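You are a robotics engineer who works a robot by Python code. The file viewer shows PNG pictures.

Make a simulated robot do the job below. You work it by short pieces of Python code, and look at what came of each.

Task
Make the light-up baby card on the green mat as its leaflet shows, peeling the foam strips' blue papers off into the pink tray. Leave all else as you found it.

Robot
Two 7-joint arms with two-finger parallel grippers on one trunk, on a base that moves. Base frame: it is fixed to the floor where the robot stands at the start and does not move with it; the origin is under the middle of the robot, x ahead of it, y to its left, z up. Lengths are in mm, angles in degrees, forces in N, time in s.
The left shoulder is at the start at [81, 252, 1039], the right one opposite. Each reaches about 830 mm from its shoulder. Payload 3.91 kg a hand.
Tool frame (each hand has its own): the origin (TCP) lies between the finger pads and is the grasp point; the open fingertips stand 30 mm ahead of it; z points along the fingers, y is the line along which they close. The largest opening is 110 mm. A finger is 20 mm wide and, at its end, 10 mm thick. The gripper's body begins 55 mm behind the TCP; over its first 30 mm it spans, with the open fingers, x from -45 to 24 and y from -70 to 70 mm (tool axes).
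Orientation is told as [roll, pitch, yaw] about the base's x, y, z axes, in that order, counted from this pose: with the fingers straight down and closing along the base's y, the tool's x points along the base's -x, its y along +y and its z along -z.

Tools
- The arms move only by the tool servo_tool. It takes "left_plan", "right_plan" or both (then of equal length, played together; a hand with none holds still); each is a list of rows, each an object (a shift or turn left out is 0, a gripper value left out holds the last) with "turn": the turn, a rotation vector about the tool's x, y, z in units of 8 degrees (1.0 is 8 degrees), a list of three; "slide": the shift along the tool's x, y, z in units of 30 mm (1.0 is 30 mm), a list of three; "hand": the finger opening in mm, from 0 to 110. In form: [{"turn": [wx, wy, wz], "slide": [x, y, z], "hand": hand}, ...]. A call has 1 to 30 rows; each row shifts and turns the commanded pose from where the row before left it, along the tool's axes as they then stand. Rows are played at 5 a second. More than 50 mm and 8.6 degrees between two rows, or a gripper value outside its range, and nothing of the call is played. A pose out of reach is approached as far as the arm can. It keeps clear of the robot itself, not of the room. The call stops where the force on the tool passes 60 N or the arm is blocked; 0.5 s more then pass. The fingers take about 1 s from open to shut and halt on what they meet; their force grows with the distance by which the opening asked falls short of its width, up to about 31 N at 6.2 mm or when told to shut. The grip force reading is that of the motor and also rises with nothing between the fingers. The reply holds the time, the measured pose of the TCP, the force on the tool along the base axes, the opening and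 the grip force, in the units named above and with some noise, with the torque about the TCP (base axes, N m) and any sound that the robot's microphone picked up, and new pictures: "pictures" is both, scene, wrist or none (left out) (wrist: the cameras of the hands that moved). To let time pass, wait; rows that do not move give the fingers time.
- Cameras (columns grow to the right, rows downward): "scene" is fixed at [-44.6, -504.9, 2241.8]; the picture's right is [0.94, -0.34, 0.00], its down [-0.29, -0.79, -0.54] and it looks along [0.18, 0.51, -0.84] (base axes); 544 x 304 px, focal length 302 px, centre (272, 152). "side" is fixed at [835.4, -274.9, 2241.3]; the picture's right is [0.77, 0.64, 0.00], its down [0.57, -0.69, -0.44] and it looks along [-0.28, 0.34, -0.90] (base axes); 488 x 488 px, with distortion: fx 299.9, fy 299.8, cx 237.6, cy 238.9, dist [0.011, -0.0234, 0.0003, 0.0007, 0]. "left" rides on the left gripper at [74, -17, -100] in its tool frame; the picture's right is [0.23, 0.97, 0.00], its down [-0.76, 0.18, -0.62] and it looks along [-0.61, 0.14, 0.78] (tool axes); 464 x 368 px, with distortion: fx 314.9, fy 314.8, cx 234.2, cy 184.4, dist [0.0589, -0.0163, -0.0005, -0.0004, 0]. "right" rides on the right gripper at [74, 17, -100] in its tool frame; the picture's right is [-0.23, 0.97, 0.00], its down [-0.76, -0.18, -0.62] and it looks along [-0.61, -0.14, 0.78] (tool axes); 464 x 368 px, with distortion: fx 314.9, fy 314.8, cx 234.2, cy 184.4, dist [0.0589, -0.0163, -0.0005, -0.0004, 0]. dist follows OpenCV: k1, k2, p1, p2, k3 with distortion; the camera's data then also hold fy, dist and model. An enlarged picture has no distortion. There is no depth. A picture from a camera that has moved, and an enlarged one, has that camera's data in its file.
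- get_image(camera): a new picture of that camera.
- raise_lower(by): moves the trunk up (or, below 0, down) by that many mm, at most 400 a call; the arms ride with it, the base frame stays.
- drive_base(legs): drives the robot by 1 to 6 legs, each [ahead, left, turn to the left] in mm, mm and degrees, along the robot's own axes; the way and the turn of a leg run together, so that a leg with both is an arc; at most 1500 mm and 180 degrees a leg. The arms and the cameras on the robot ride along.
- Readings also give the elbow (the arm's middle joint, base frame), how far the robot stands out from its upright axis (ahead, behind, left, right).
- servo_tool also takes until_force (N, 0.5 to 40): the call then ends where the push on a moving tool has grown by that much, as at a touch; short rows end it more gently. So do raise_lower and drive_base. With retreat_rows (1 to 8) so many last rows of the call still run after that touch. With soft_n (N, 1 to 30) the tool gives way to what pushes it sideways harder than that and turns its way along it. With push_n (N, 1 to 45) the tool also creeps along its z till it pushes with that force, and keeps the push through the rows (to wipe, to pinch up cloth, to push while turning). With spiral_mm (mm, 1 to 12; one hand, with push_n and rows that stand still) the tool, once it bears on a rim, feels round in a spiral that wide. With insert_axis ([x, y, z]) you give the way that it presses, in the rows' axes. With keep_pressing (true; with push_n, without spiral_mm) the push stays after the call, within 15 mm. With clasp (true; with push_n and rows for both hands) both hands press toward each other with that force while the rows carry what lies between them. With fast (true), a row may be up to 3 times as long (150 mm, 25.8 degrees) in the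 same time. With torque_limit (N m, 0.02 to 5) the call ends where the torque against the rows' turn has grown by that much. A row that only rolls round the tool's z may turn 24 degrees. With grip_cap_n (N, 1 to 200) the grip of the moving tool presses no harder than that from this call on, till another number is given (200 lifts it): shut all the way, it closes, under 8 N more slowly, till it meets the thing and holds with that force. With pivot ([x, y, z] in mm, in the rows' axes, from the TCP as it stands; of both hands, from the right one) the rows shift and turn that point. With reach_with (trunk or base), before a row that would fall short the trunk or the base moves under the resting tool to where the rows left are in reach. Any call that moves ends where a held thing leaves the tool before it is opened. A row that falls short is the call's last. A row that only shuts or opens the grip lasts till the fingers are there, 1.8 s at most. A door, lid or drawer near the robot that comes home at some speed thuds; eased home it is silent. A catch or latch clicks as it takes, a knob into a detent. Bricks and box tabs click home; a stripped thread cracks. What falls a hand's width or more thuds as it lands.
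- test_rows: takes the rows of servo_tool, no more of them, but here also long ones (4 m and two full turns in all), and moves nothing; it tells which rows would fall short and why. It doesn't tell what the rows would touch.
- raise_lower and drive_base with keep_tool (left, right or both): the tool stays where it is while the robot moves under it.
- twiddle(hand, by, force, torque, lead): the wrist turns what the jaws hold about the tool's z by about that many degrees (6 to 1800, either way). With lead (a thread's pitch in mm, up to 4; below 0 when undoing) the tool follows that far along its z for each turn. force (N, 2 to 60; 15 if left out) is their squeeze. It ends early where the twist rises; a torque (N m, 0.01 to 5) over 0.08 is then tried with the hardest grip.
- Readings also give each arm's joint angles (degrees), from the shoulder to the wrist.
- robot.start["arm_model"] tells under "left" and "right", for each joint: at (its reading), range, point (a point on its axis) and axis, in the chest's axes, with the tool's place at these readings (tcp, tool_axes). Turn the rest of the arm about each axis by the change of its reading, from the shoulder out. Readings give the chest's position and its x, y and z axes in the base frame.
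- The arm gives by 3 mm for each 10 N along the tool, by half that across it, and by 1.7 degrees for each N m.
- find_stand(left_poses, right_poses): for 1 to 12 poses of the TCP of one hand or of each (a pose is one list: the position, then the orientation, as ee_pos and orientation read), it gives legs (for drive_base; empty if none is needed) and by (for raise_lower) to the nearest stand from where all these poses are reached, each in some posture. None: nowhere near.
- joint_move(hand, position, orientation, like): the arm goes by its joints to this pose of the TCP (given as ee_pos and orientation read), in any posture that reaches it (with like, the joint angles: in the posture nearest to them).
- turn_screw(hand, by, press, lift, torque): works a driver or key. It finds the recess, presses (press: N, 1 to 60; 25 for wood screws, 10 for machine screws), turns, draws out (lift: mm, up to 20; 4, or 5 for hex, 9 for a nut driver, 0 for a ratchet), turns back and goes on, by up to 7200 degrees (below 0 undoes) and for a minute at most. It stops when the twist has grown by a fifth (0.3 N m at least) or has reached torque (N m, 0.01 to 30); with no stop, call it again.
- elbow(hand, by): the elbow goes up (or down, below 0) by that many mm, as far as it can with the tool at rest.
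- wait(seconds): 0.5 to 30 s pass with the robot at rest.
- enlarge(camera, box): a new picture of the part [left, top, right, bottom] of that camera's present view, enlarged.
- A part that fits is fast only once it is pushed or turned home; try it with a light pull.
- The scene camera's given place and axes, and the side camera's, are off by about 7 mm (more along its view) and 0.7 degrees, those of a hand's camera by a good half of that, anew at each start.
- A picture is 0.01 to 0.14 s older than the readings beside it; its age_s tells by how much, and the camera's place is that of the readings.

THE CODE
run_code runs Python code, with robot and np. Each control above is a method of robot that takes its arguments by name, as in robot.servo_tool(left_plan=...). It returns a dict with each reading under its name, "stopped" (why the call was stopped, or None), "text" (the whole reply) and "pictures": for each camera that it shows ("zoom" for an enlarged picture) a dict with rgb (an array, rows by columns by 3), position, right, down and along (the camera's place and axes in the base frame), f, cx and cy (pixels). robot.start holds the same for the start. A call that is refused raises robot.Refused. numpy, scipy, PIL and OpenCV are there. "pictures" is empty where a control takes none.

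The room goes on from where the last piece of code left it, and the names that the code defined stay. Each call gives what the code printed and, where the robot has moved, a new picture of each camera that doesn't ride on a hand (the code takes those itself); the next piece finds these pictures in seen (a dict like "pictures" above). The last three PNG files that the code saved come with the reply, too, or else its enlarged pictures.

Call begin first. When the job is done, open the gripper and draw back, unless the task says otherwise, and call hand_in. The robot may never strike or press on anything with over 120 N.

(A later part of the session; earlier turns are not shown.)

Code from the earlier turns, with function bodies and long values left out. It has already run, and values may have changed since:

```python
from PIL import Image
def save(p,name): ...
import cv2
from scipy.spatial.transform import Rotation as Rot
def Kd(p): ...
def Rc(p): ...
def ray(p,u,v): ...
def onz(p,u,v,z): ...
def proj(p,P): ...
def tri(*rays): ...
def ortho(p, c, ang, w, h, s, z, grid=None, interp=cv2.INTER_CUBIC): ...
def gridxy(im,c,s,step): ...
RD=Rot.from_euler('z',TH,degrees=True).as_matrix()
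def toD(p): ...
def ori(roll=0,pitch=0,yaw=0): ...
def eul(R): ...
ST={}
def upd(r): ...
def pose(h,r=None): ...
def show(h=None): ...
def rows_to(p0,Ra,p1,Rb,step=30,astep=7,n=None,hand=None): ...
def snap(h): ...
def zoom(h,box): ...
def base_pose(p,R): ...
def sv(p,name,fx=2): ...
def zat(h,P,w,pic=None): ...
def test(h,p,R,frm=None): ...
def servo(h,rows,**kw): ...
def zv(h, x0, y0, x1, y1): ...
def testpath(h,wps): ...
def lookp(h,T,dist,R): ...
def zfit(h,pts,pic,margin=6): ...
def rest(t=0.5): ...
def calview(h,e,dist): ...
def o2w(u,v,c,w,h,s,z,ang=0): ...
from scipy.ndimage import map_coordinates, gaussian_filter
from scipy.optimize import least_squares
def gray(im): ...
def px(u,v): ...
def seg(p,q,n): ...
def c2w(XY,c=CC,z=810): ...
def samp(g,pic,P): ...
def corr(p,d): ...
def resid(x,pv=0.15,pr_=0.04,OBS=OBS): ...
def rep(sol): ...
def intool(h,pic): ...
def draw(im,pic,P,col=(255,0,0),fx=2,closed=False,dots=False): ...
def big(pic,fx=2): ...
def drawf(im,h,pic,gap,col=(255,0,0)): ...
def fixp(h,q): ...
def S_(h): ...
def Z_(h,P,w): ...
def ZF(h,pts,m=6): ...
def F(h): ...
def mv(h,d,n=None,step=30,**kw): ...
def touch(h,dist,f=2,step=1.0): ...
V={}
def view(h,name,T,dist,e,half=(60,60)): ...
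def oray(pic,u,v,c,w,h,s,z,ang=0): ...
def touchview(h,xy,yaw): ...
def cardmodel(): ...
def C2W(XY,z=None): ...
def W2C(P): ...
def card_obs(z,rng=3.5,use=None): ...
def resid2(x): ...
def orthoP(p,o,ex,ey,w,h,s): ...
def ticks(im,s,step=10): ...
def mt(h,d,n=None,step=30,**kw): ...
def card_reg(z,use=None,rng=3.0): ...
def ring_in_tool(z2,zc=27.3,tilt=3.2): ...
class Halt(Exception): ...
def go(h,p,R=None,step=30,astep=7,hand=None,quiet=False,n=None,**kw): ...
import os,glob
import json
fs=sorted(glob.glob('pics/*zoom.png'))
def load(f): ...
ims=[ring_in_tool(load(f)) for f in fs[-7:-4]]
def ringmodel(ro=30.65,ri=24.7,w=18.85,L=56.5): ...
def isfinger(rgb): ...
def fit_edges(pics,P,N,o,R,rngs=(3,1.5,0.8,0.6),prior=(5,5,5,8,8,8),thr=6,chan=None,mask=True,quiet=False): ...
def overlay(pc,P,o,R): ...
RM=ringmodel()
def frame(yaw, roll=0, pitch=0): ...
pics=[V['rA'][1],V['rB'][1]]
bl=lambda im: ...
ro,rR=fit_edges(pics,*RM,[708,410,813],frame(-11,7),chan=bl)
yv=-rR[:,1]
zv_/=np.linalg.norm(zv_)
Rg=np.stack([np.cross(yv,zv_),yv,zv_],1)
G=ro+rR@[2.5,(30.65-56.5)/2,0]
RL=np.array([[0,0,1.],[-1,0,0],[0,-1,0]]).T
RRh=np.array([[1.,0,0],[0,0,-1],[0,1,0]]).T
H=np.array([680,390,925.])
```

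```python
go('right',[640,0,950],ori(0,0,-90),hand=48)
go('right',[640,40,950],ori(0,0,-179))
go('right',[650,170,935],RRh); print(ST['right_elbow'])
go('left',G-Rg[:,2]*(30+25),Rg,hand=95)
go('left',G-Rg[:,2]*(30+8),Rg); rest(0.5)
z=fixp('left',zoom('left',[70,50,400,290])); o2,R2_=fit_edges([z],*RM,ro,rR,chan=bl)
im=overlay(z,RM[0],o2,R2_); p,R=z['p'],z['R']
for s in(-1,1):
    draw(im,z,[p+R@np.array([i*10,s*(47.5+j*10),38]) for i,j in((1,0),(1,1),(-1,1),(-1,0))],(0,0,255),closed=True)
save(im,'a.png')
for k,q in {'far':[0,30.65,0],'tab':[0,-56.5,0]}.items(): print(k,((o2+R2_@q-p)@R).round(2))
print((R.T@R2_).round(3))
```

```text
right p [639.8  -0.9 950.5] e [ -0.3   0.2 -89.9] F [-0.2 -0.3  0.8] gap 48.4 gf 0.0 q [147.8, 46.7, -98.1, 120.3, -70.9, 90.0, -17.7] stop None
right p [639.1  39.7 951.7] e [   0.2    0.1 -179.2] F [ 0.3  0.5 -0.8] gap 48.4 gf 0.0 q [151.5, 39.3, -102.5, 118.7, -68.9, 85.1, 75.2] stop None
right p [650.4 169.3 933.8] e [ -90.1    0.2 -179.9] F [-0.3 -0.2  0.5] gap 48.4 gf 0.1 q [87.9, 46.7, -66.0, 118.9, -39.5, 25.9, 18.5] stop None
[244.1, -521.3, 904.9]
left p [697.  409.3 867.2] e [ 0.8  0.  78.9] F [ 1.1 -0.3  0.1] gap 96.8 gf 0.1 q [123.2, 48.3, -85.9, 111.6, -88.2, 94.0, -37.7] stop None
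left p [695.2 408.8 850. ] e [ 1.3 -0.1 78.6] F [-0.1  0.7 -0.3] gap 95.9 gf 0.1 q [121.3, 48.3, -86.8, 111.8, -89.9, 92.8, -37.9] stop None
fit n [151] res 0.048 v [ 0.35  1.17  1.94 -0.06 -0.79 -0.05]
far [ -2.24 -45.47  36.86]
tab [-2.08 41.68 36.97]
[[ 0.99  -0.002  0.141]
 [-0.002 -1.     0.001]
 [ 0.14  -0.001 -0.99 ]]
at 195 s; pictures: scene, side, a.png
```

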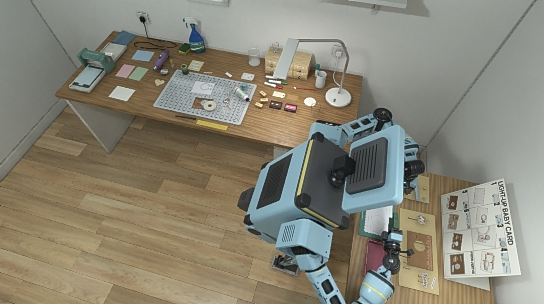

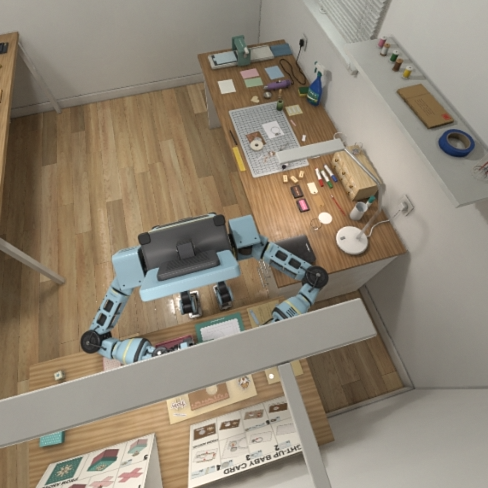

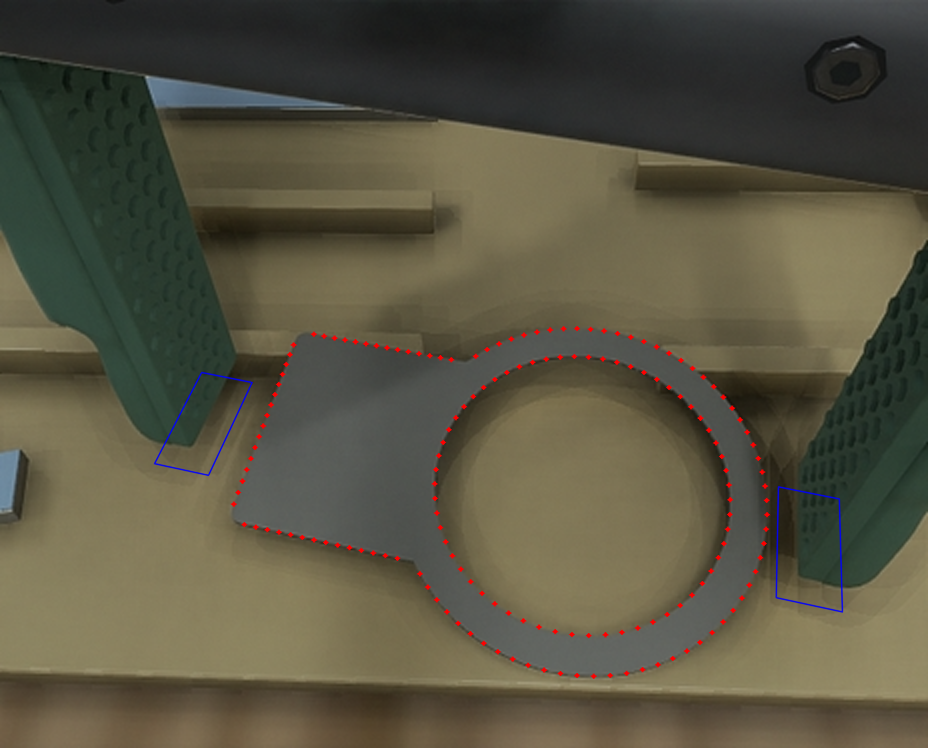

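```python
upd(robot.elbow(hand='right',by=60)); print(ST['right_elbow'])
mt('left',[0,-1.9,0])
r=mt('left',[0,0,14],n=24,until_force=1.5); print(r['stopped']); rest(0.5); show('left')
def ringtool(h,o,R,box=[70,50,400,290],chan=bl,name=None,**kw):
    z=zoom(h,box); q=intool(h,z); o,R=fit_edges([q],*RM,o,R,chan=chan,quiet=True,**kw)
    print({k:(o+R@v).round(2).tolist() for k,v in {'far':[0,30.65,0],'tab':[0,-56.5,0],'tL':[-18.85,-42,0],'tR':[18.85,-42,0]}.items()})
    if name: save(overlay(q,RM[0],o,R),name)
    return o,R
ot=(o2-p)@R+[0,1.9,-(p[2]-pose('left')[0][2])]; Rt=R.T@R2_
ot,Rt=ringtool('left',ot,Rt,name='a.png')
```

```text
[254.1, -538.9, 961.7]
stopped in row 22 (left hand): the force on the tool changed by as much as was asked; the commanded pose now lies on the row's line, as far along as the tool got
left p [696.4 409.8 838.2] e [ 1.3 -0.1 78.6] F [ 0.6 -1.2  0.9] gap 95.9 gf 0.1 q [120.5, 48.2, -87.0, 111.5, -90.9, 92.1, -38.1] stop None
{'far': [-1.96, -43.34, 25.12], 'tab': [-1.79, 43.81, 25.26], 'tL': [-20.49, 29.35, 22.61], 'tR': [16.85, 29.27, 27.86]}
at 202 s; pictures: scene, side, a.png
```

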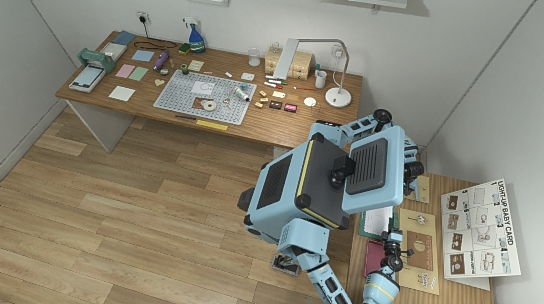

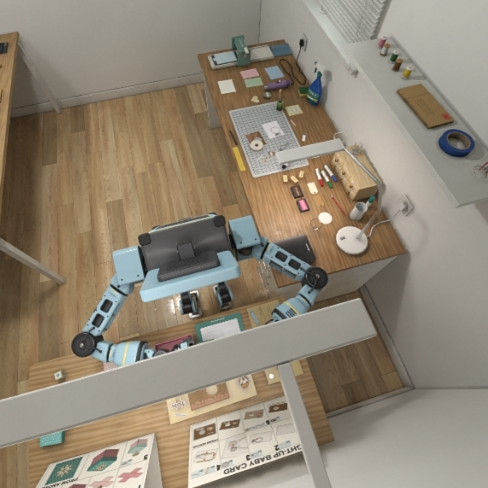

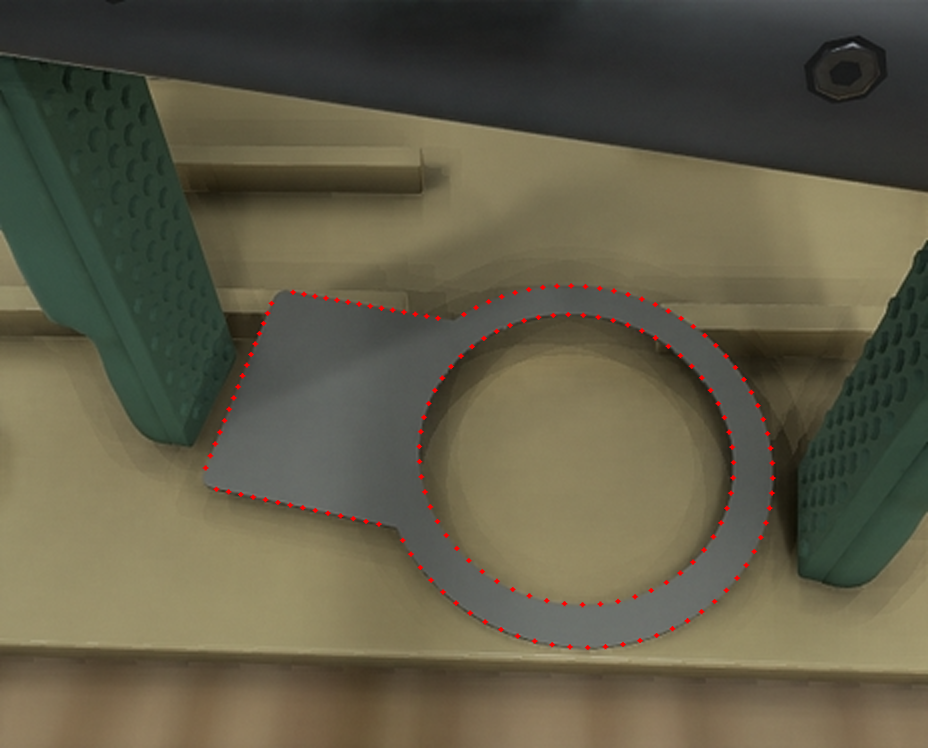

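```python
def chk(r):
    if r['stopped']: raise Halt(r['stopped'])
    return r
mt('left',[0,0,-0.4])
servo('left',[{'hand':80},{'hand':80}],grip_cap_n=4); rest(0.7); show('left')
ot,Rt=ringtool('left',ot,Rt)
chk(mv('left',[0,0,10],n=4)); show('left'); ot,Rt=ringtool('left',ot,Rt)
rest(4); show('left'); ot,Rt=ringtool('left',ot,Rt)
chk(mv('left',[0,12,0],n=1)); chk(mv('left',[0,-12,0],n=1)); show('left'); ot,Rt=ringtool('left',ot,Rt,name='a.png')
```

```text
left p [696.5 409.7 838.3] e [ 1.3  0.  78.6] F [ 0.1 -0.1  0.2] gap 86.7 gf 3.9 q [120.5, 48.2, -87.0, 111.5, -90.9, 92.1, -38.1] stop None
{'far': [-1.99, -43.52, 23.66], 'tab': [-1.84, 43.61, 25.58], 'tL': [-20.48, 29.21, 22.32], 'tR': [16.76, 29.01, 28.2]}
left p [695.7 409.9 847.8] e [ 1.3  0.  78.6] F [-0.2 -0.2  0. ] gap 86.7 gf 3.5 q [121.4, 48.2, -86.2, 111.5, -89.9, 93.2, -38.1] stop None
{'far': [-2.14, -43.52, 23.89], 'tab': [-1.7, 43.62, 25.59], 'tL': [-20.38, 29.27, 22.3], 'tR': [16.84, 28.96, 28.32]}
left p [695.7 409.9 847.7] e [ 1.3  0.  78.6] F [-1.1  0.7 -0.1] gap 86.7 gf 4.2 q [121.4, 48.2, -86.2, 111.4, -89.8, 93.2, -38.1] stop None
{'far': [-2.12, -43.52, 23.9], 'tab': [-1.73, 43.61, 25.6], 'tL': [-20.4, 29.26, 22.3], 'tR': [16.81, 28.97, 28.33]}
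left p [695.7 410.4 848.1] e [ 1.3 -0.1 78.6] F [-0.5  0.5  0.3] gap 86.7 gf 4.1 q [121.2, 48.2, -86.0, 111.5, -89.9, 93.4, -38.1] stop None
{'far': [-2.14, -43.51, 23.94], 'tab': [-1.71, 43.62, 25.58], 'tL': [-20.39, 29.27, 22.29], 'tR': [16.82, 28.98, 28.33]}
at 211 s; pictures: scene, side, a.png
```

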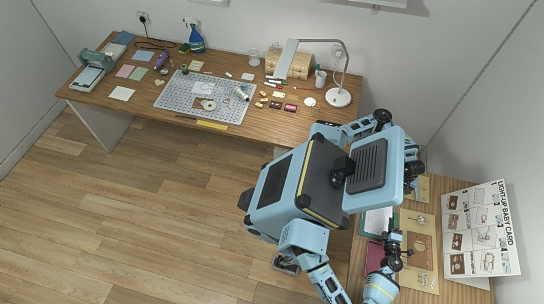

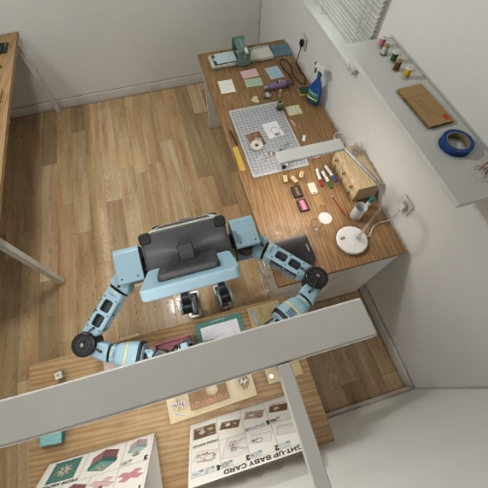

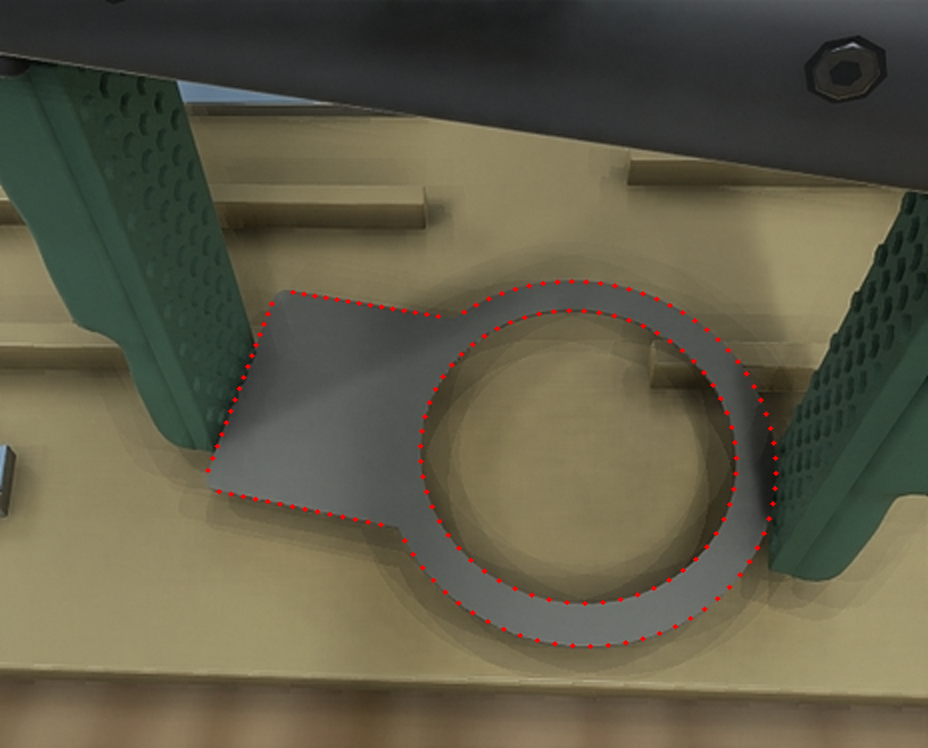

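```python
Rdes=np.array([[0,0,1.],[1,0,0],[0,1,0]]).T
RLh=Rdes@Rt.T; HG=np.array([650,390,922.])
pL=HG-Rdes@[0,-42,0]-RLh@ot; print(pL,RLh.round(2))
chk(mv('left',[0,0,45],n=6))
go('left',pL,RLh,step=8,astep=4); print(ST['left_elbow'])
ot,Rt=ringtool('left',ot,Rt)
rest(0.5); s=S_('right'); sv(s,'a.png')
```

```text
[679.58516806 414.74768685 919.9373246 ] [[-0.   -1.   -0.02]
 [ 0.16  0.02 -0.99]
 [ 0.99 -0.01  0.16]]
left p [680.9 414.8 918.1] e [-178.8   80.8  -89.9] F [ 0.8 -0.5  0.6] gap 86.7 gf 4.5 q [76.8, 66.4, -56.0, 101.9, -4.9, 61.9, -102.6] stop None
[758.6, 367.8, 932.0]
{'far': [-2.13, -43.37, 25.75], 'tab': [-2.47, 43.77, 27.27], 'tL': [-20.88, 29.27, 23.25], 'tR': [16.06, 29.28, 30.78]}
at 219 s; pictures: scene, side, a.png
```

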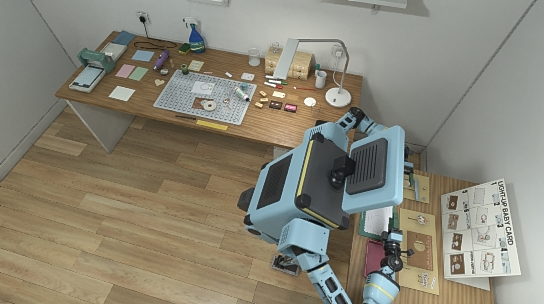

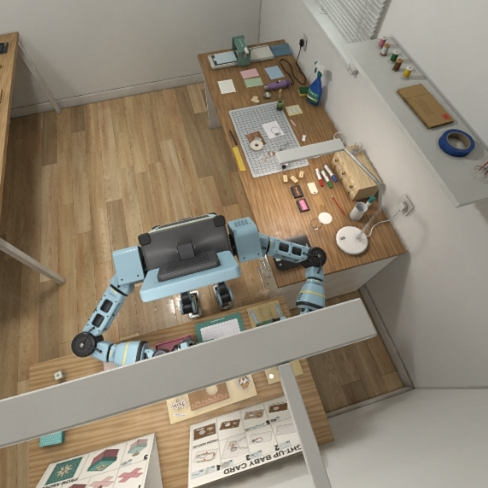

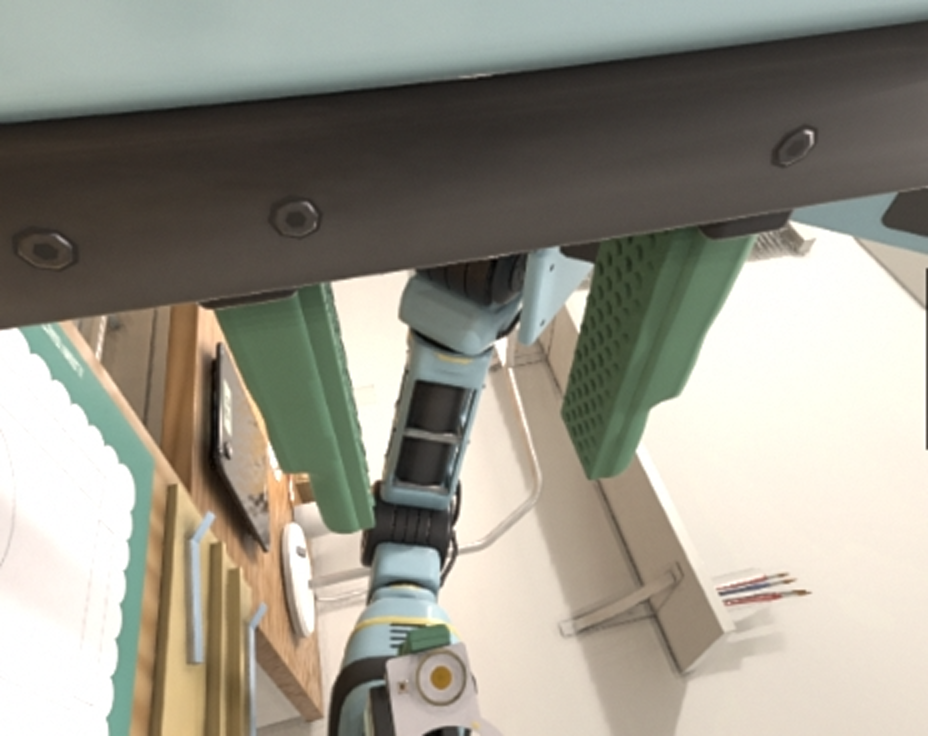

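```python
ot,Rt=ringtool('left',ot,Rt,chan=None,name='a.png')
go('right',HG+[0,-30-25,0],RRh,step=15); print(ST['right_elbow']); show('left')
pl,Rl=pose('left'); pr,Rr=pose('right')
oR=(pl+Rl@ot-pr)@Rr; RR=Rr.T@Rl@Rt; print(oR,RR.round(3))
oR,RR=ringtool('right',oR,RR,box=[100,0,390,230],chan=None,name='b.png'); print(RR.round(3))
```

```text
{'far': [-1.99, -43.53, 24.13], 'tab': [-2.06, 43.61, 25.71], 'tL': [-20.62, 29.15, 22.25], 'tR': [16.53, 29.07, 28.65]}
right p [649.4 335.9 920.6] e [ -90.1    0.2 -180. ] F [ 0.7 -0.6  0.7] gap 48.4 gf 0.0 q [105.8, 21.6, -89.2, 106.7, -8.2, 5.2, -9.8] stop None
[397.6, -471.4, 934.6]
left p [681.  415.  917.9] e [-178.7   80.8  -90.1] F [0.  0.1 0.6] gap 86.7 gf 4.2 q [76.9, 66.4, -56.0, 101.9, -5.0, 61.8, -102.5] stop None
[43.95291359  0.94154845 54.07073269] [[ 0.002  1.     0.006]
 [-1.     0.002 -0.008]
 [-0.008 -0.006  1.   ]]
{'far': [73.98, 3.21, 52.55], 'tab': [-13.17, 2.42, 52.9], 'tL': [1.16, 21.4, 52.97], 'tR': [1.5, -16.29, 52.71]}
[[ 0.009  1.     0.004]
 [-1.     0.009 -0.007]
 [-0.007 -0.004  1.   ]]
at 221 s; pictures: scene, side, a.png, b.png
```

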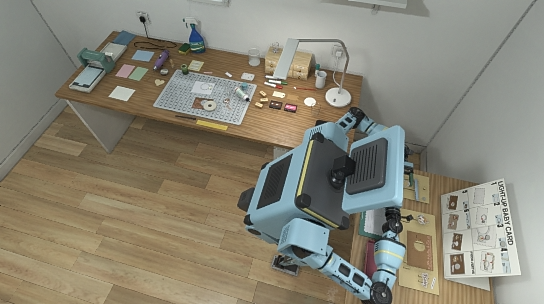

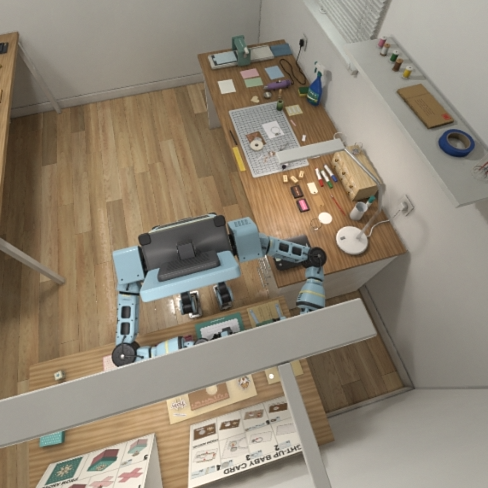

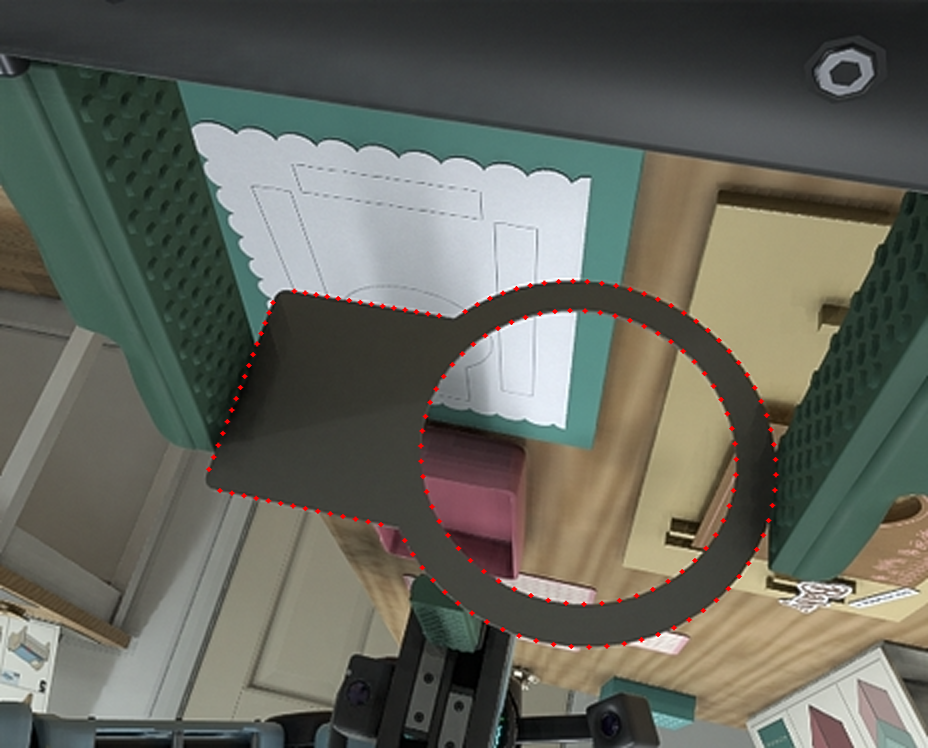

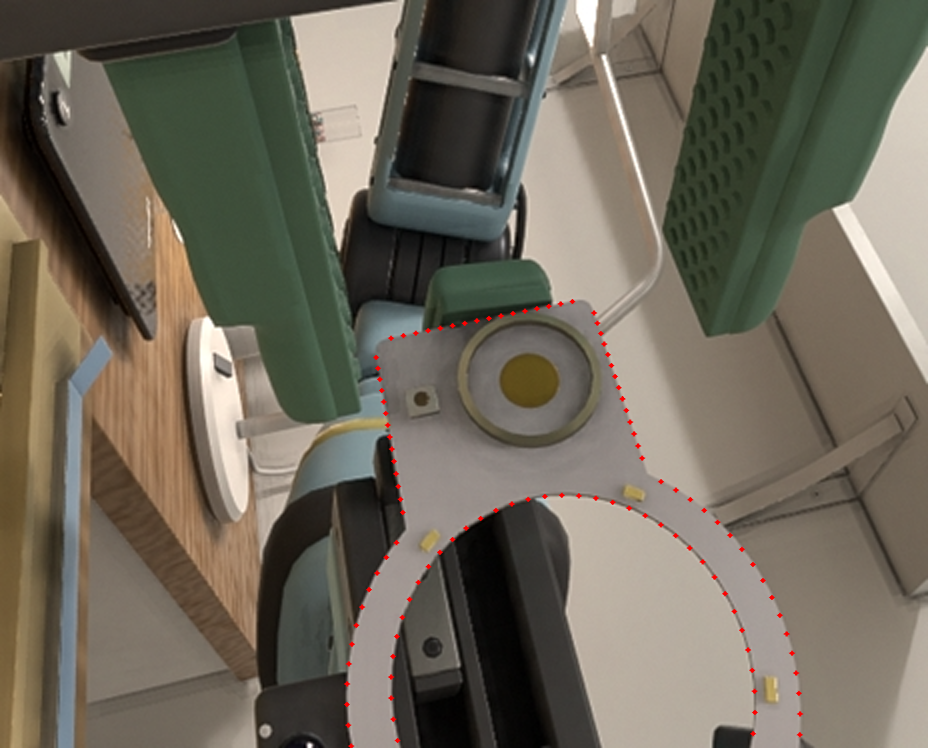

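```python
def relmove(h,d,rv=(0,0,0),n=1,**kw):
    rows=rows_to(np.zeros(3),np.eye(3),d,Rot.from_rotvec(np.radians(rv)).as_matrix(),n=n); return chk(servo(h,rows,**kw))
def after(o,R,d,rv=(0,0,0)):
    Q=Rot.from_rotvec(np.radians(rv)).as_matrix(); return Q.T@(o-np.array(d)),Q.T@R
d=[3.3,2.55,16];rv=[0,0,0.5]
relmove('right',d,rv,n=4); rest(0.5); show('right'); oR,RR=after(oR,RR,d,rv)
oR,RR=ringtool('right',oR,RR,box=[100,0,390,230],chan=None); print(RR.round(3))
c=oR+RR@[0,-42,0]; d=c-[-2,0,26]; print(d)
relmove('right',d,n=5); rest(0.5); show(); oR,RR=after(oR,RR,d)
oR,RR=ringtool('right',oR,RR,box=[100,0,390,230],chan=None,name='b.png'); print(RR.round(3))
ot,Rt=ringtool('left',ot,Rt,chan=None,name='a.png')
```

```text
right p [654.8 352.4 920. ] e [ -89.9   -0.3 -179.8] F [-0.1  0.   0.1] gap 48.4 gf 0.1 q [105.9, 18.7, -89.4, 103.8, -8.0, 5.0, -9.4] stop None
{'far': [70.41, 0.42, 35.84], 'tab': [-16.73, 0.46, 36.86], 'tL': [-2.22, 19.3, 37.08], 'tR': [-2.24, -18.4, 36.31]}
[[-0.001  1.     0.012]
 [-1.    -0.    -0.02 ]
 [-0.02  -0.012  1.   ]]
[-0.23316981  0.45103311 10.69436546]
left p [680.9 414.8 918. ] e [-178.7   80.8  -90. ] F [ 0.  -0.7 -0.2] gap 86.7 gf 4.1 q [76.8, 66.4, -56.0, 101.9, -5.0, 61.8, -102.5] stop None
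right p [653.5 363.2 919.6] e [ -89.9   -0.3 -179.8] F [ 0.   0.5 -0.5] gap 48.4 gf 0.1 q [105.9, 17.0, -89.4, 102.6, -8.1, 4.6, -9.5] stop None
{'far': [70.68, -0.14, 25.98], 'tab': [-16.47, -0.13, 26.9], 'tL': [-1.96, 18.72, 27.1], 'tR': [-1.97, -18.98, 26.4]}
[[-0.     1.     0.011]
 [-1.    -0.    -0.019]
 [-0.019 -0.011  1.   ]]
{'far': [-1.96, -43.49, 24.0], 'tab': [-1.89, 43.65, 25.6], 'tL': [-20.48, 29.22, 22.12], 'tR': [16.67, 29.08, 28.55]}
at 225 s; pictures: scene, side, b.png, a.png
```

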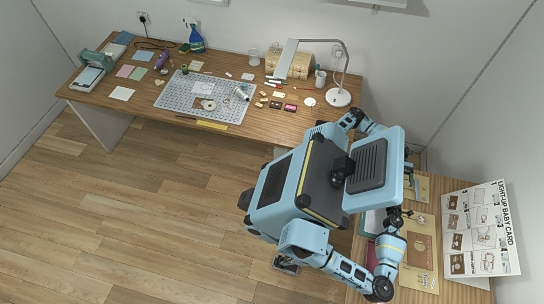

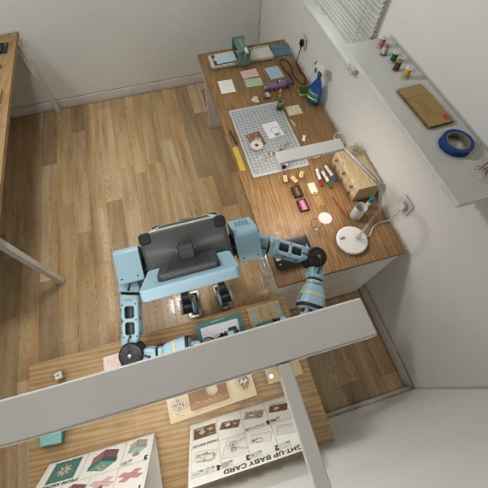

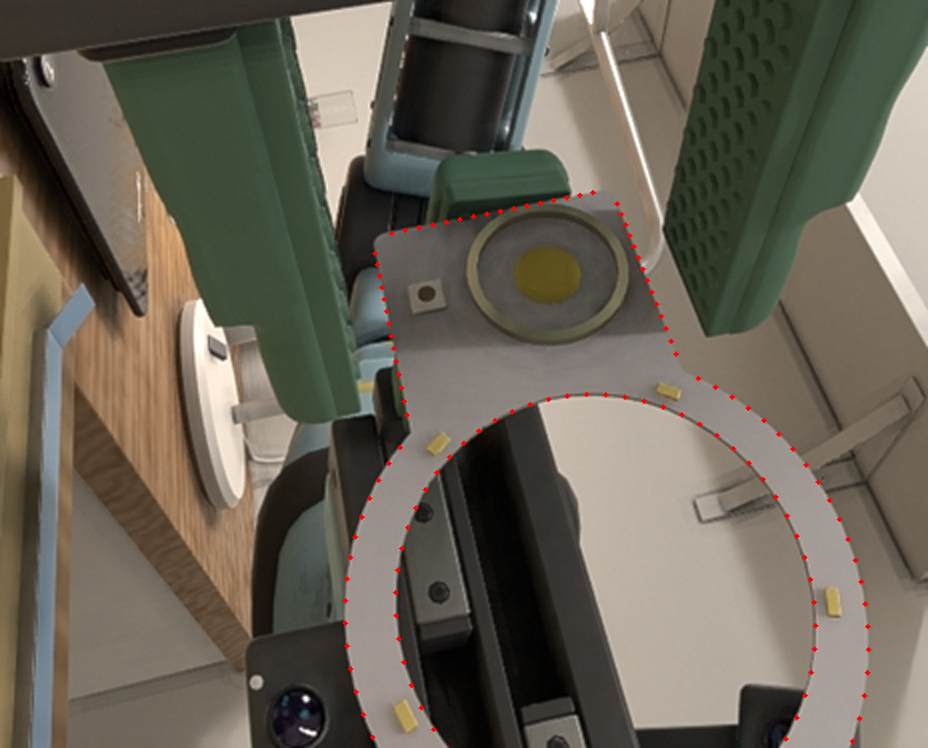

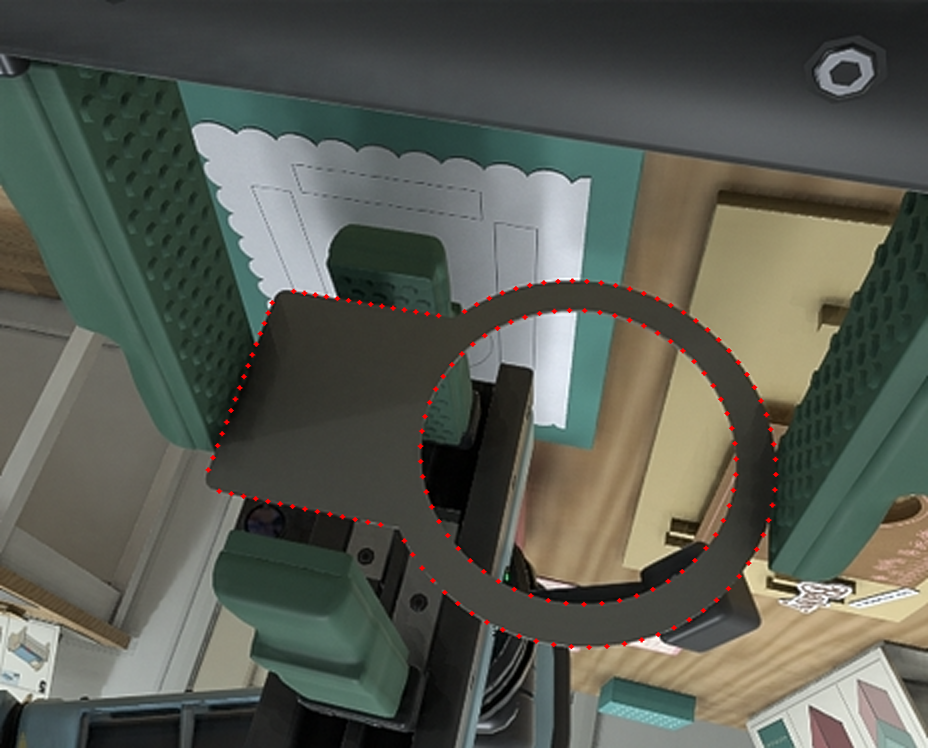

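```python
d=[0,0.35,1.4];rv=[1.0,0,0]
relmove('right',d,rv,n=2); rest(0.5); oR,RR=after(oR,RR,d,rv)
oR,RR=ringtool('right',oR,RR,box=[100,0,390,230],chan=None); print(RR.round(3))
servo('right',[{'hand':31},{'hand':31}],grip_cap_n=4); rest(0.7); show()
oR,RR=ringtool('right',oR,RR,box=[100,0,390,230],chan=None,name='b.png'); print(RR.round(3))
ot,Rt=ringtool('left',ot,Rt,chan=None,name='a.png')
```

```text
{'far': [70.88, -0.12, 24.43], 'tab': [-16.26, 0.22, 25.61], 'tL': [-1.69, 19.02, 25.63], 'tR': [-1.84, -18.68, 25.21]}
[[-0.004  1.     0.013]
 [-1.    -0.004 -0.011]
 [-0.011 -0.014  1.   ]]
left p [681.  414.7 918.1] e [-178.7   80.8  -90.1] F [-0.1 -0.8  0.7] gap 86.7 gf 3.9 q [76.8, 66.4, -56.0, 101.9, -5.0, 61.8, -102.5] stop None
right p [652.9 364.1 919.2] e [ -90.9   -0.6 -180. ] F [ 0.1 -0.1 -0.8] gap 37.0 gf 5.3 q [104.5, 16.7, -88.4, 102.2, -8.4, 4.9, -10.0] stop None
{'far': [70.94, -0.35, 24.99], 'tab': [-16.21, 0.02, 25.36], 'tL': [-1.63, 18.81, 25.59], 'tR': [-1.79, -18.89, 25.0]}
[[-0.004  1.     0.004]
 [-1.    -0.004 -0.016]
 [-0.016 -0.004  1.   ]]
{'far': [-2.12, -43.54, 24.11], 'tab': [-1.73, 43.6, 25.49], 'tL': [-20.39, 29.24, 22.14], 'tR': [16.79, 28.97, 28.38]}
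at 228 s; pictures: scene, side, b.png, a.png
```

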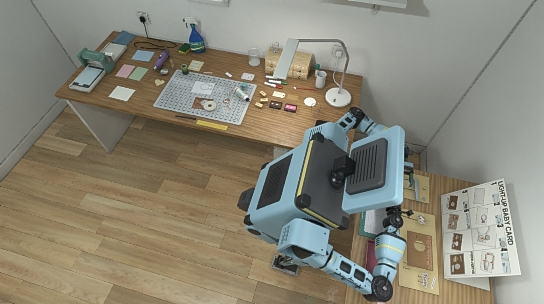

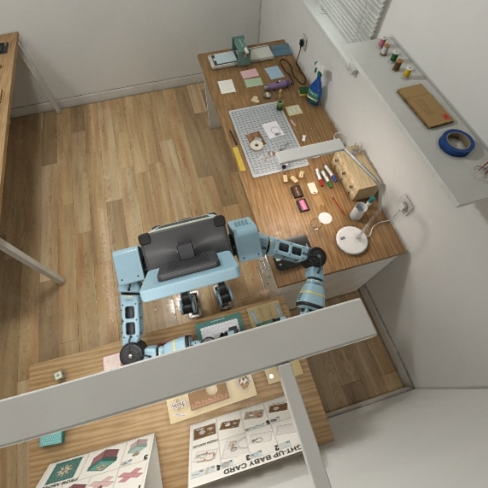

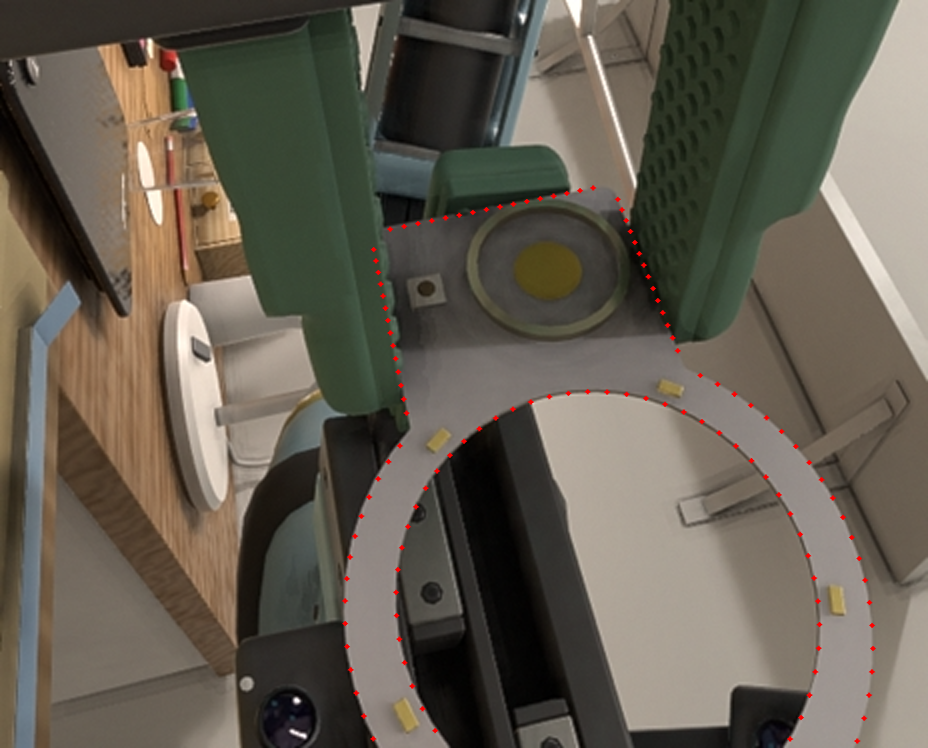

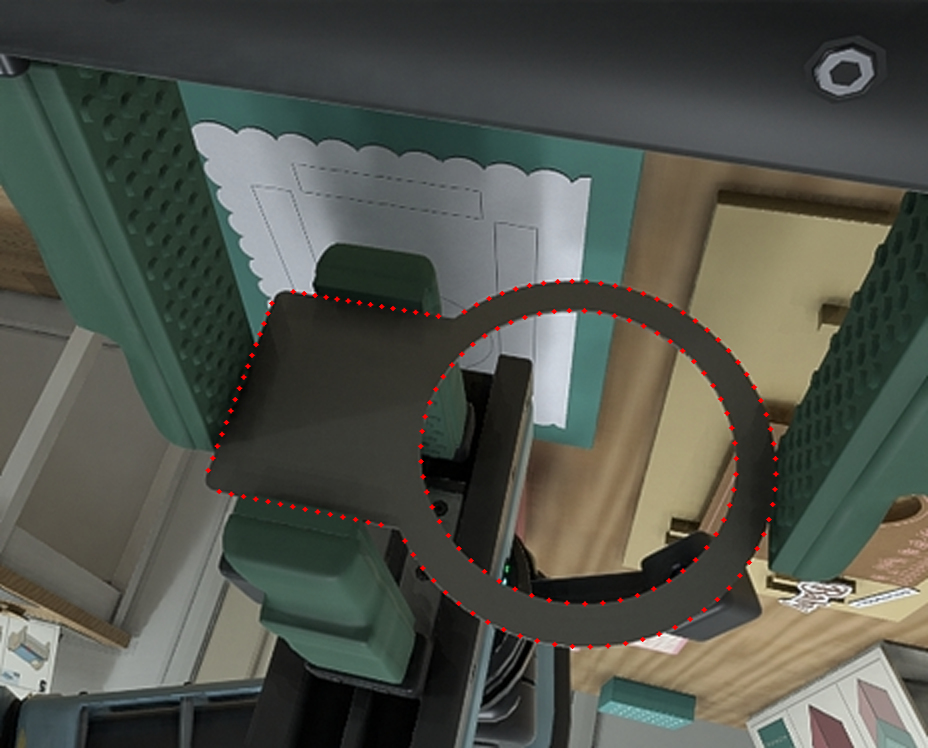

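```python
servo('left',[{'hand':100},{'hand':100}]); rest(0.5); show()
oR,RR=ringtool('right',oR,RR,box=[100,0,390,230],chan=None)
mt('left',[0,0,-40],n=4)
go('left',[660,520,970],ori(0,0,60),step=15)
go('right',[660,340,900],ori(0,0,-179.5),step=10,astep=4)
oR,RR=ringtool('right',oR,RR,box=[100,0,390,230],chan=None,name='a.png')
```

```text
left p [680.9 414.8 918.1] e [-178.7   80.8  -90.1] F [-0.7  0.5 -0.4] gap 100.0 gf 0.1 q [76.8, 66.4, -56.0, 101.9, -5.0, 61.8, -102.5] stop None
right p [652.9 364.1 919.3] e [ -90.9   -0.6 -180. ] F [ 0.4  0.1 -0.3] gap 37.0 gf 4.8 q [104.5, 16.7, -88.4, 102.2, -8.4, 4.9, -10.0] stop None
{'far': [70.89, -0.34, 24.51], 'tab': [-16.25, -0.02, 25.3], 'tL': [-1.69, 18.77, 25.21], 'tR': [-1.82, -18.93, 25.11]}
left p [661.6 519.1 969.9] e [ 0.1 -0.1 60.3] F [-0.7 -0.  -0.3] gap 100.0 gf 0.0 q [121.8, 63.7, -66.5, 114.7, -81.2, 110.3, -67.3] stop None
right p [655.8 363.2 920.3] e [ -90.7   -0.2 -180. ] F [-0.2  0.7  0.2] gap 37.0 gf 4.9 q [89.4, 14.4, -72.3, 101.5, -77.0, 17.1, 47.2] stop stopped in row 1 (right hand): the arm was blocked (forearm on something outside); the commanded pose is now the measured one
Traceback (most recent call last):
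  File "code46", line 5, in <module>
    go('right',[660,340,900],ori(0,0,-179.5),step=10,astep=4)
    ~~^^^^^^^^^^^^^^^^^^^^^^^^^^^^^^^^^^^^^^^^^^^^^^^^^^^^^^^
  File "code33", line 9, in go
    if r['stopped']: show(h); raise Halt(r['stopped'])
                              ^^^^^^^^^^^^^^^^^^^^^^^^
Halt: stopped in row 1 (right hand): the arm was blocked (forearm on something outside); the commanded pose is now the measured one
at 236 s; pictures: scene, side, 387_zoom.png
```

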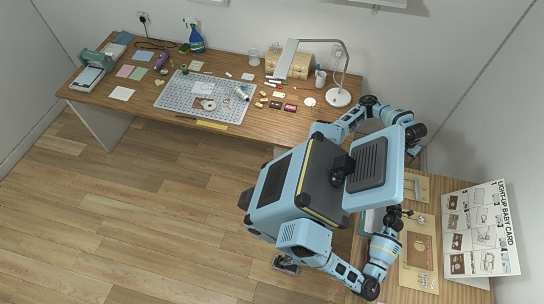

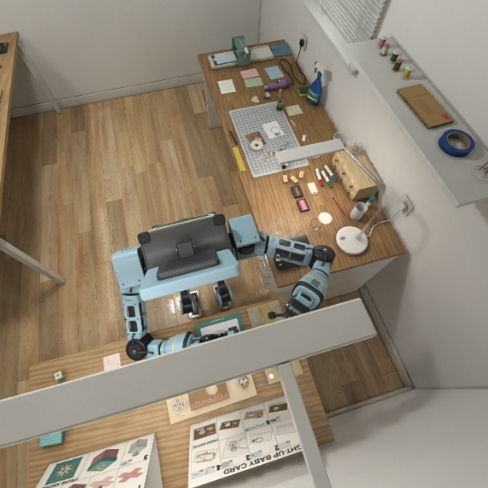

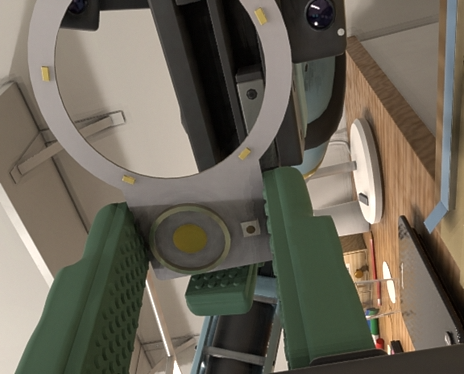

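```python
print(ST['text']); print(RD.T@np.array(ST['right_elbow']))
r=upd(robot.elbow(hand='right',by=130)); print(r['stopped'],RD.T@np.array(ST['right_elbow'])); show('right')
p=robot.enlarge(camera='side',box=[60,310,260,400])['pictures']['zoom']; save(cv2.resize(p['rgb'],None,fx=2,fy=2),'a.png')
```

```text
t: 236.3
left_ee_pos: [838.1, 46.4, 969.5]
left_orientation: [0.0, 0.0, 25.3]
left_force: [-0.3, 0.1, -0.8]
left_torque: [-0.01, -0.01, 0.04]
left_finger_gap: 100.0
left_grasp_force: 0.1
left_joint angles: [121.8, 63.7, -66.5, 114.6, -81.1, 110.3, -67.3]
left_elbow: [798.3, 332.0, 1048.5]
right_ee_pos: [745.5, -78.6, 920.3]
right_orientation: [-90.7, -0.2, 145.0]
right_force: [0.3, 0.7, 0.2]
right_torque: [0.0, 0.0, -0.01]
right_finger_gap: 37.0
right_grasp_force: 4.9
right_joint angles: [89.4, 14.4, -72.3, 101.5, -77.0, 17.1, 47.2]
right_elbow: [397.7, -423.0, 864.2]
right joints allow a turn about the tool's z of: [260.0, -220.0]
the right forearm leant on something, up to 30 N
trunk travel left (down, up): [-304.0, 211.0]
robot x, y, heading: [279.6, 33.2, -35.4]
stands out: [546.0, 315.0, 613.0, 369.0]
chest position: [332.2, -1.6, 1053.4]
chest axes: [[0.6829, -0.4793, -0.5512], [0.5745, 0.8185, 0.0], [0.4512, -0.3167, 0.8344]]
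stops so far: 1
stopped in row 1 (right hand): the arm was blocked (forearm on something outside); the commanded pose is now the measured one
[ 568.39960059 -118.389966    864.2       ]
None [ 606.05323472 -130.84523946  959.4       ]
right p [655.9 363.2 920. ] e [ -90.6   -0.3 -180. ] F [-0.5  0.7  0.3] gap 37.0 gf 4.9 q [109.0, 16.6, -95.1, 101.3, 45.1, 7.8, -60.5] stop None
at 239 s; pictures: scene, side, a.png
```

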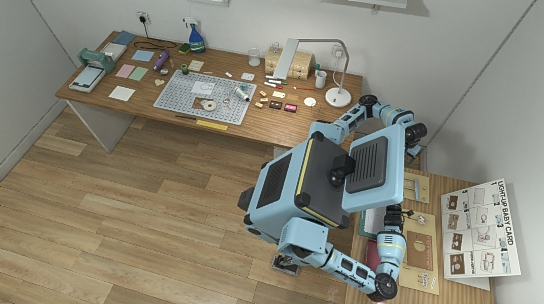

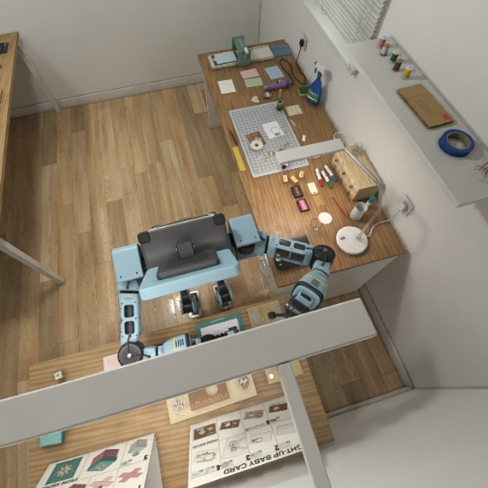

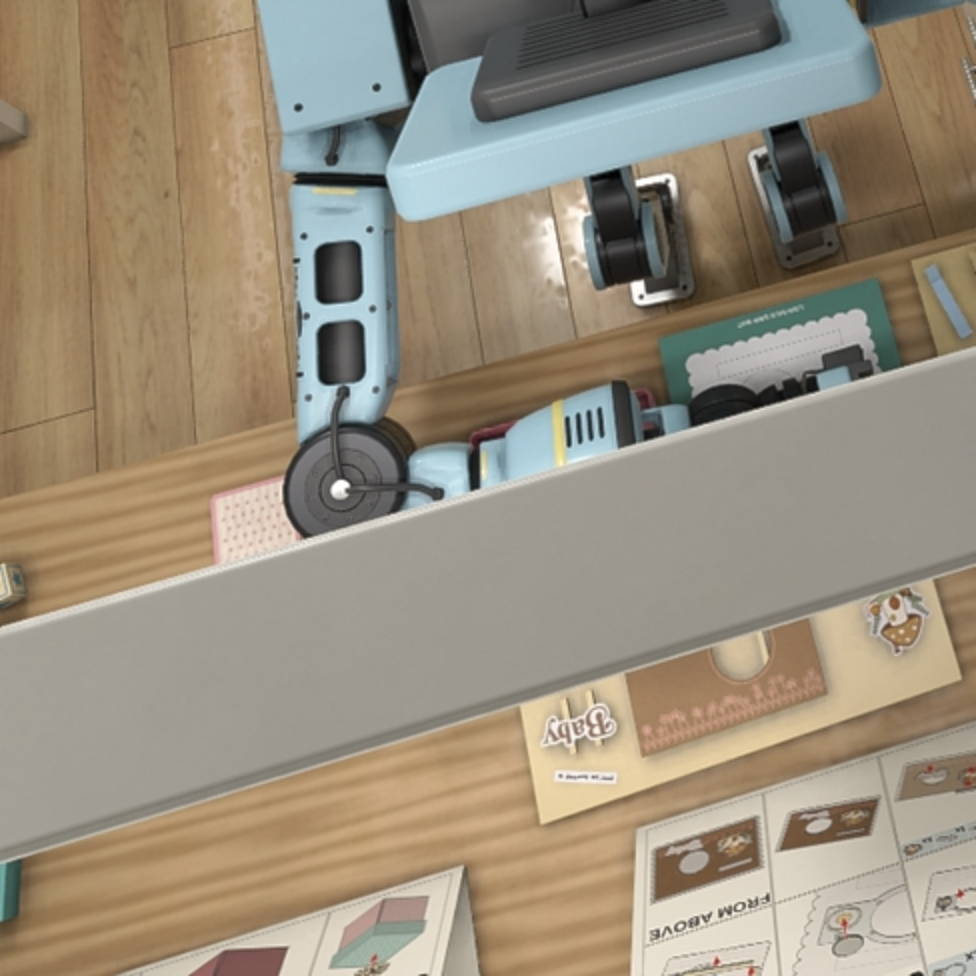

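```python
def elb(h): return (RD.T@np.array(ST[h+'_elbow'])).round(0)
r=upd(robot.raise_lower(by=90)); print(r['stopped']); show(); print(elb('right'))
def stepgo(h,p,R,n,zmin=915):
    p0,Ra=pose(h); rows=rows_to(p0,Ra,p,R,n=n)
    for row in rows:
        chk(servo(h,[row])); print(elb(h),ST[h+'_joint angles'][4:],ST[h+'_finger_gap'])
        if elb(h)[2]<zmin: raise Halt('elbow low')
p,R=pose('right')
stepgo('right',p+[10,-10,0],Rot.from_euler('z',18,degrees=True).as_matrix()@R,6)
```

```text
None
left p [ 661.7  518.6 1057.5] e [-0.   0.1 60.3] F [ 0.   0.9 -0.5] gap 100.0 gf 0.0 q [108.2, 59.7, -56.8, 111.3, -84.9, 115.1, -68.3] stop None
right p [ 655.5  363.  1009.2] e [-90.6  -0.1 179.9] F [0.3 0.7 0.3] gap 37.0 gf 5.6 q [100.5, 16.3, -91.0, 98.5, 10.5, 8.2, -27.3] stop None
[ 590. -128. 1036.]
[ 591. -125. 1044.] [10.8, 13.2, -26.1] 37.0
[ 594. -124. 1055.] [10.8, 18.1, -24.8] 37.0
[ 595. -118. 1061.] [10.6, 23.1, -23.5] 37.0
[ 600. -115. 1067.] [10.2, 28.2, -22.2] 37.0
[ 598. -109. 1072.] [9.7, 33.1, -21.0] 37.0
[ 603. -102. 1073.] [9.2, 38.0, -19.8] 37.0
at 244 s; pictures: scene, side
```

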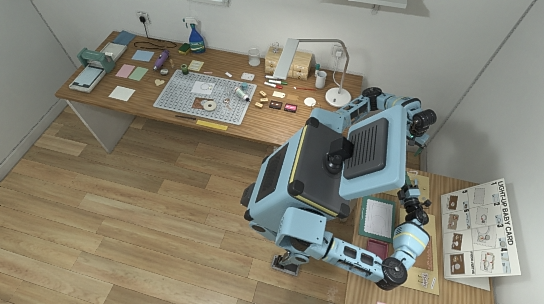

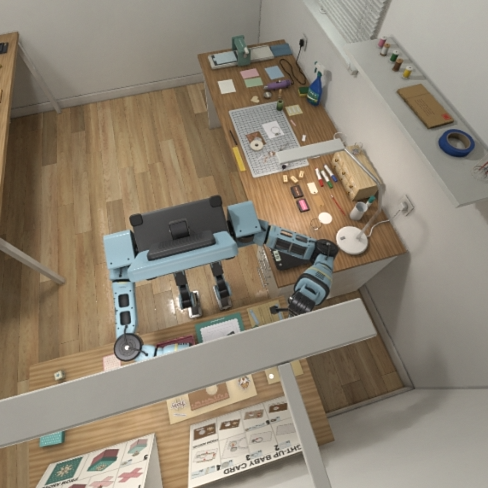

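```python
stepgo('right',[650,300,930],ori(0,0,-162),20,zmin=940)
show()
oR,RR=ringtool('right',oR,RR,box=[100,0,390,230],chan=None,name='a.png')
```

```text
[ 606. -105. 1093.] [7.9, 36.4, -17.2] 37.0
[ 605. -107. 1111.] [6.5, 34.9, -14.6] 37.0
[ 606. -106. 1129.] [5.4, 33.7, -11.5] 37.0
[ 606. -101. 1150.] [4.2, 32.7, -8.4] 37.0
[ 604.  -96. 1171.] [3.2, 31.8, -5.8] 37.0
[ 605.  -88. 1187.] [2.2, 31.2, -2.9] 37.0
[ 597.  -78. 1210.] [1.3, 31.5, 0.3] 37.0
[ 594.  -63. 1227.] [0.4, 31.3, 2.7] 37.0
[ 590.  -59. 1243.] [-0.4, 31.2, 5.5] 37.0
[ 578.  -41. 1267.] [1.9, 31.9, 6.2] 37.0
[ 570.  -26. 1276.] [1.2, 32.0, 8.6] 37.0
[ 565.  -10. 1284.] [-1.1, 33.1, 12.5] 37.0
[ 559.   -0. 1294.] [-5.2, 34.1, 17.6] 37.0
[ 555.    9. 1297.] [-11.2, 35.6, 24.3] 37.0
[ 551.   19. 1299.] [-16.4, 37.2, 29.6] 37.0
[ 586.  -22. 1244.] [-52.5, 50.0, 54.5] 37.0
[ 581.   -5. 1250.] [-53.2, 52.2, 56.3] 37.0
[ 577.    7. 1254.] [-53.6, 54.8, 57.5] 37.0
[ 575.   16. 1254.] [-55.7, 58.4, 58.9] 37.0
[ 587.    9. 1213.] [-69.5, 70.3, 65.8] 37.0
left p [ 660.   518.4 1059.2] e [-0.1  0.1 60.3] F [-0.7 -0.1  0.6] gap 100.0 gf 0.1 q [109.0, 59.9, -57.4, 111.2, -84.5, 115.0, -68.3] stop None
right p [648.6 297.4 930.9] e [   0.3    0.3 -161.7] F [ 0.1 -0.8  0.7] gap 37.0 gf 4.4 q [134.7, -7.8, -110.8, 83.1, -69.5, 70.3, 65.8] stop None
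{'far': [70.64, -0.5, 24.84], 'tab': [-16.51, 0.05, 25.18], 'tL': [-1.89, 18.8, 25.09], 'tR': [-2.13, -18.9, 25.15]}
at 258 s; pictures: scene, side, a.png
```

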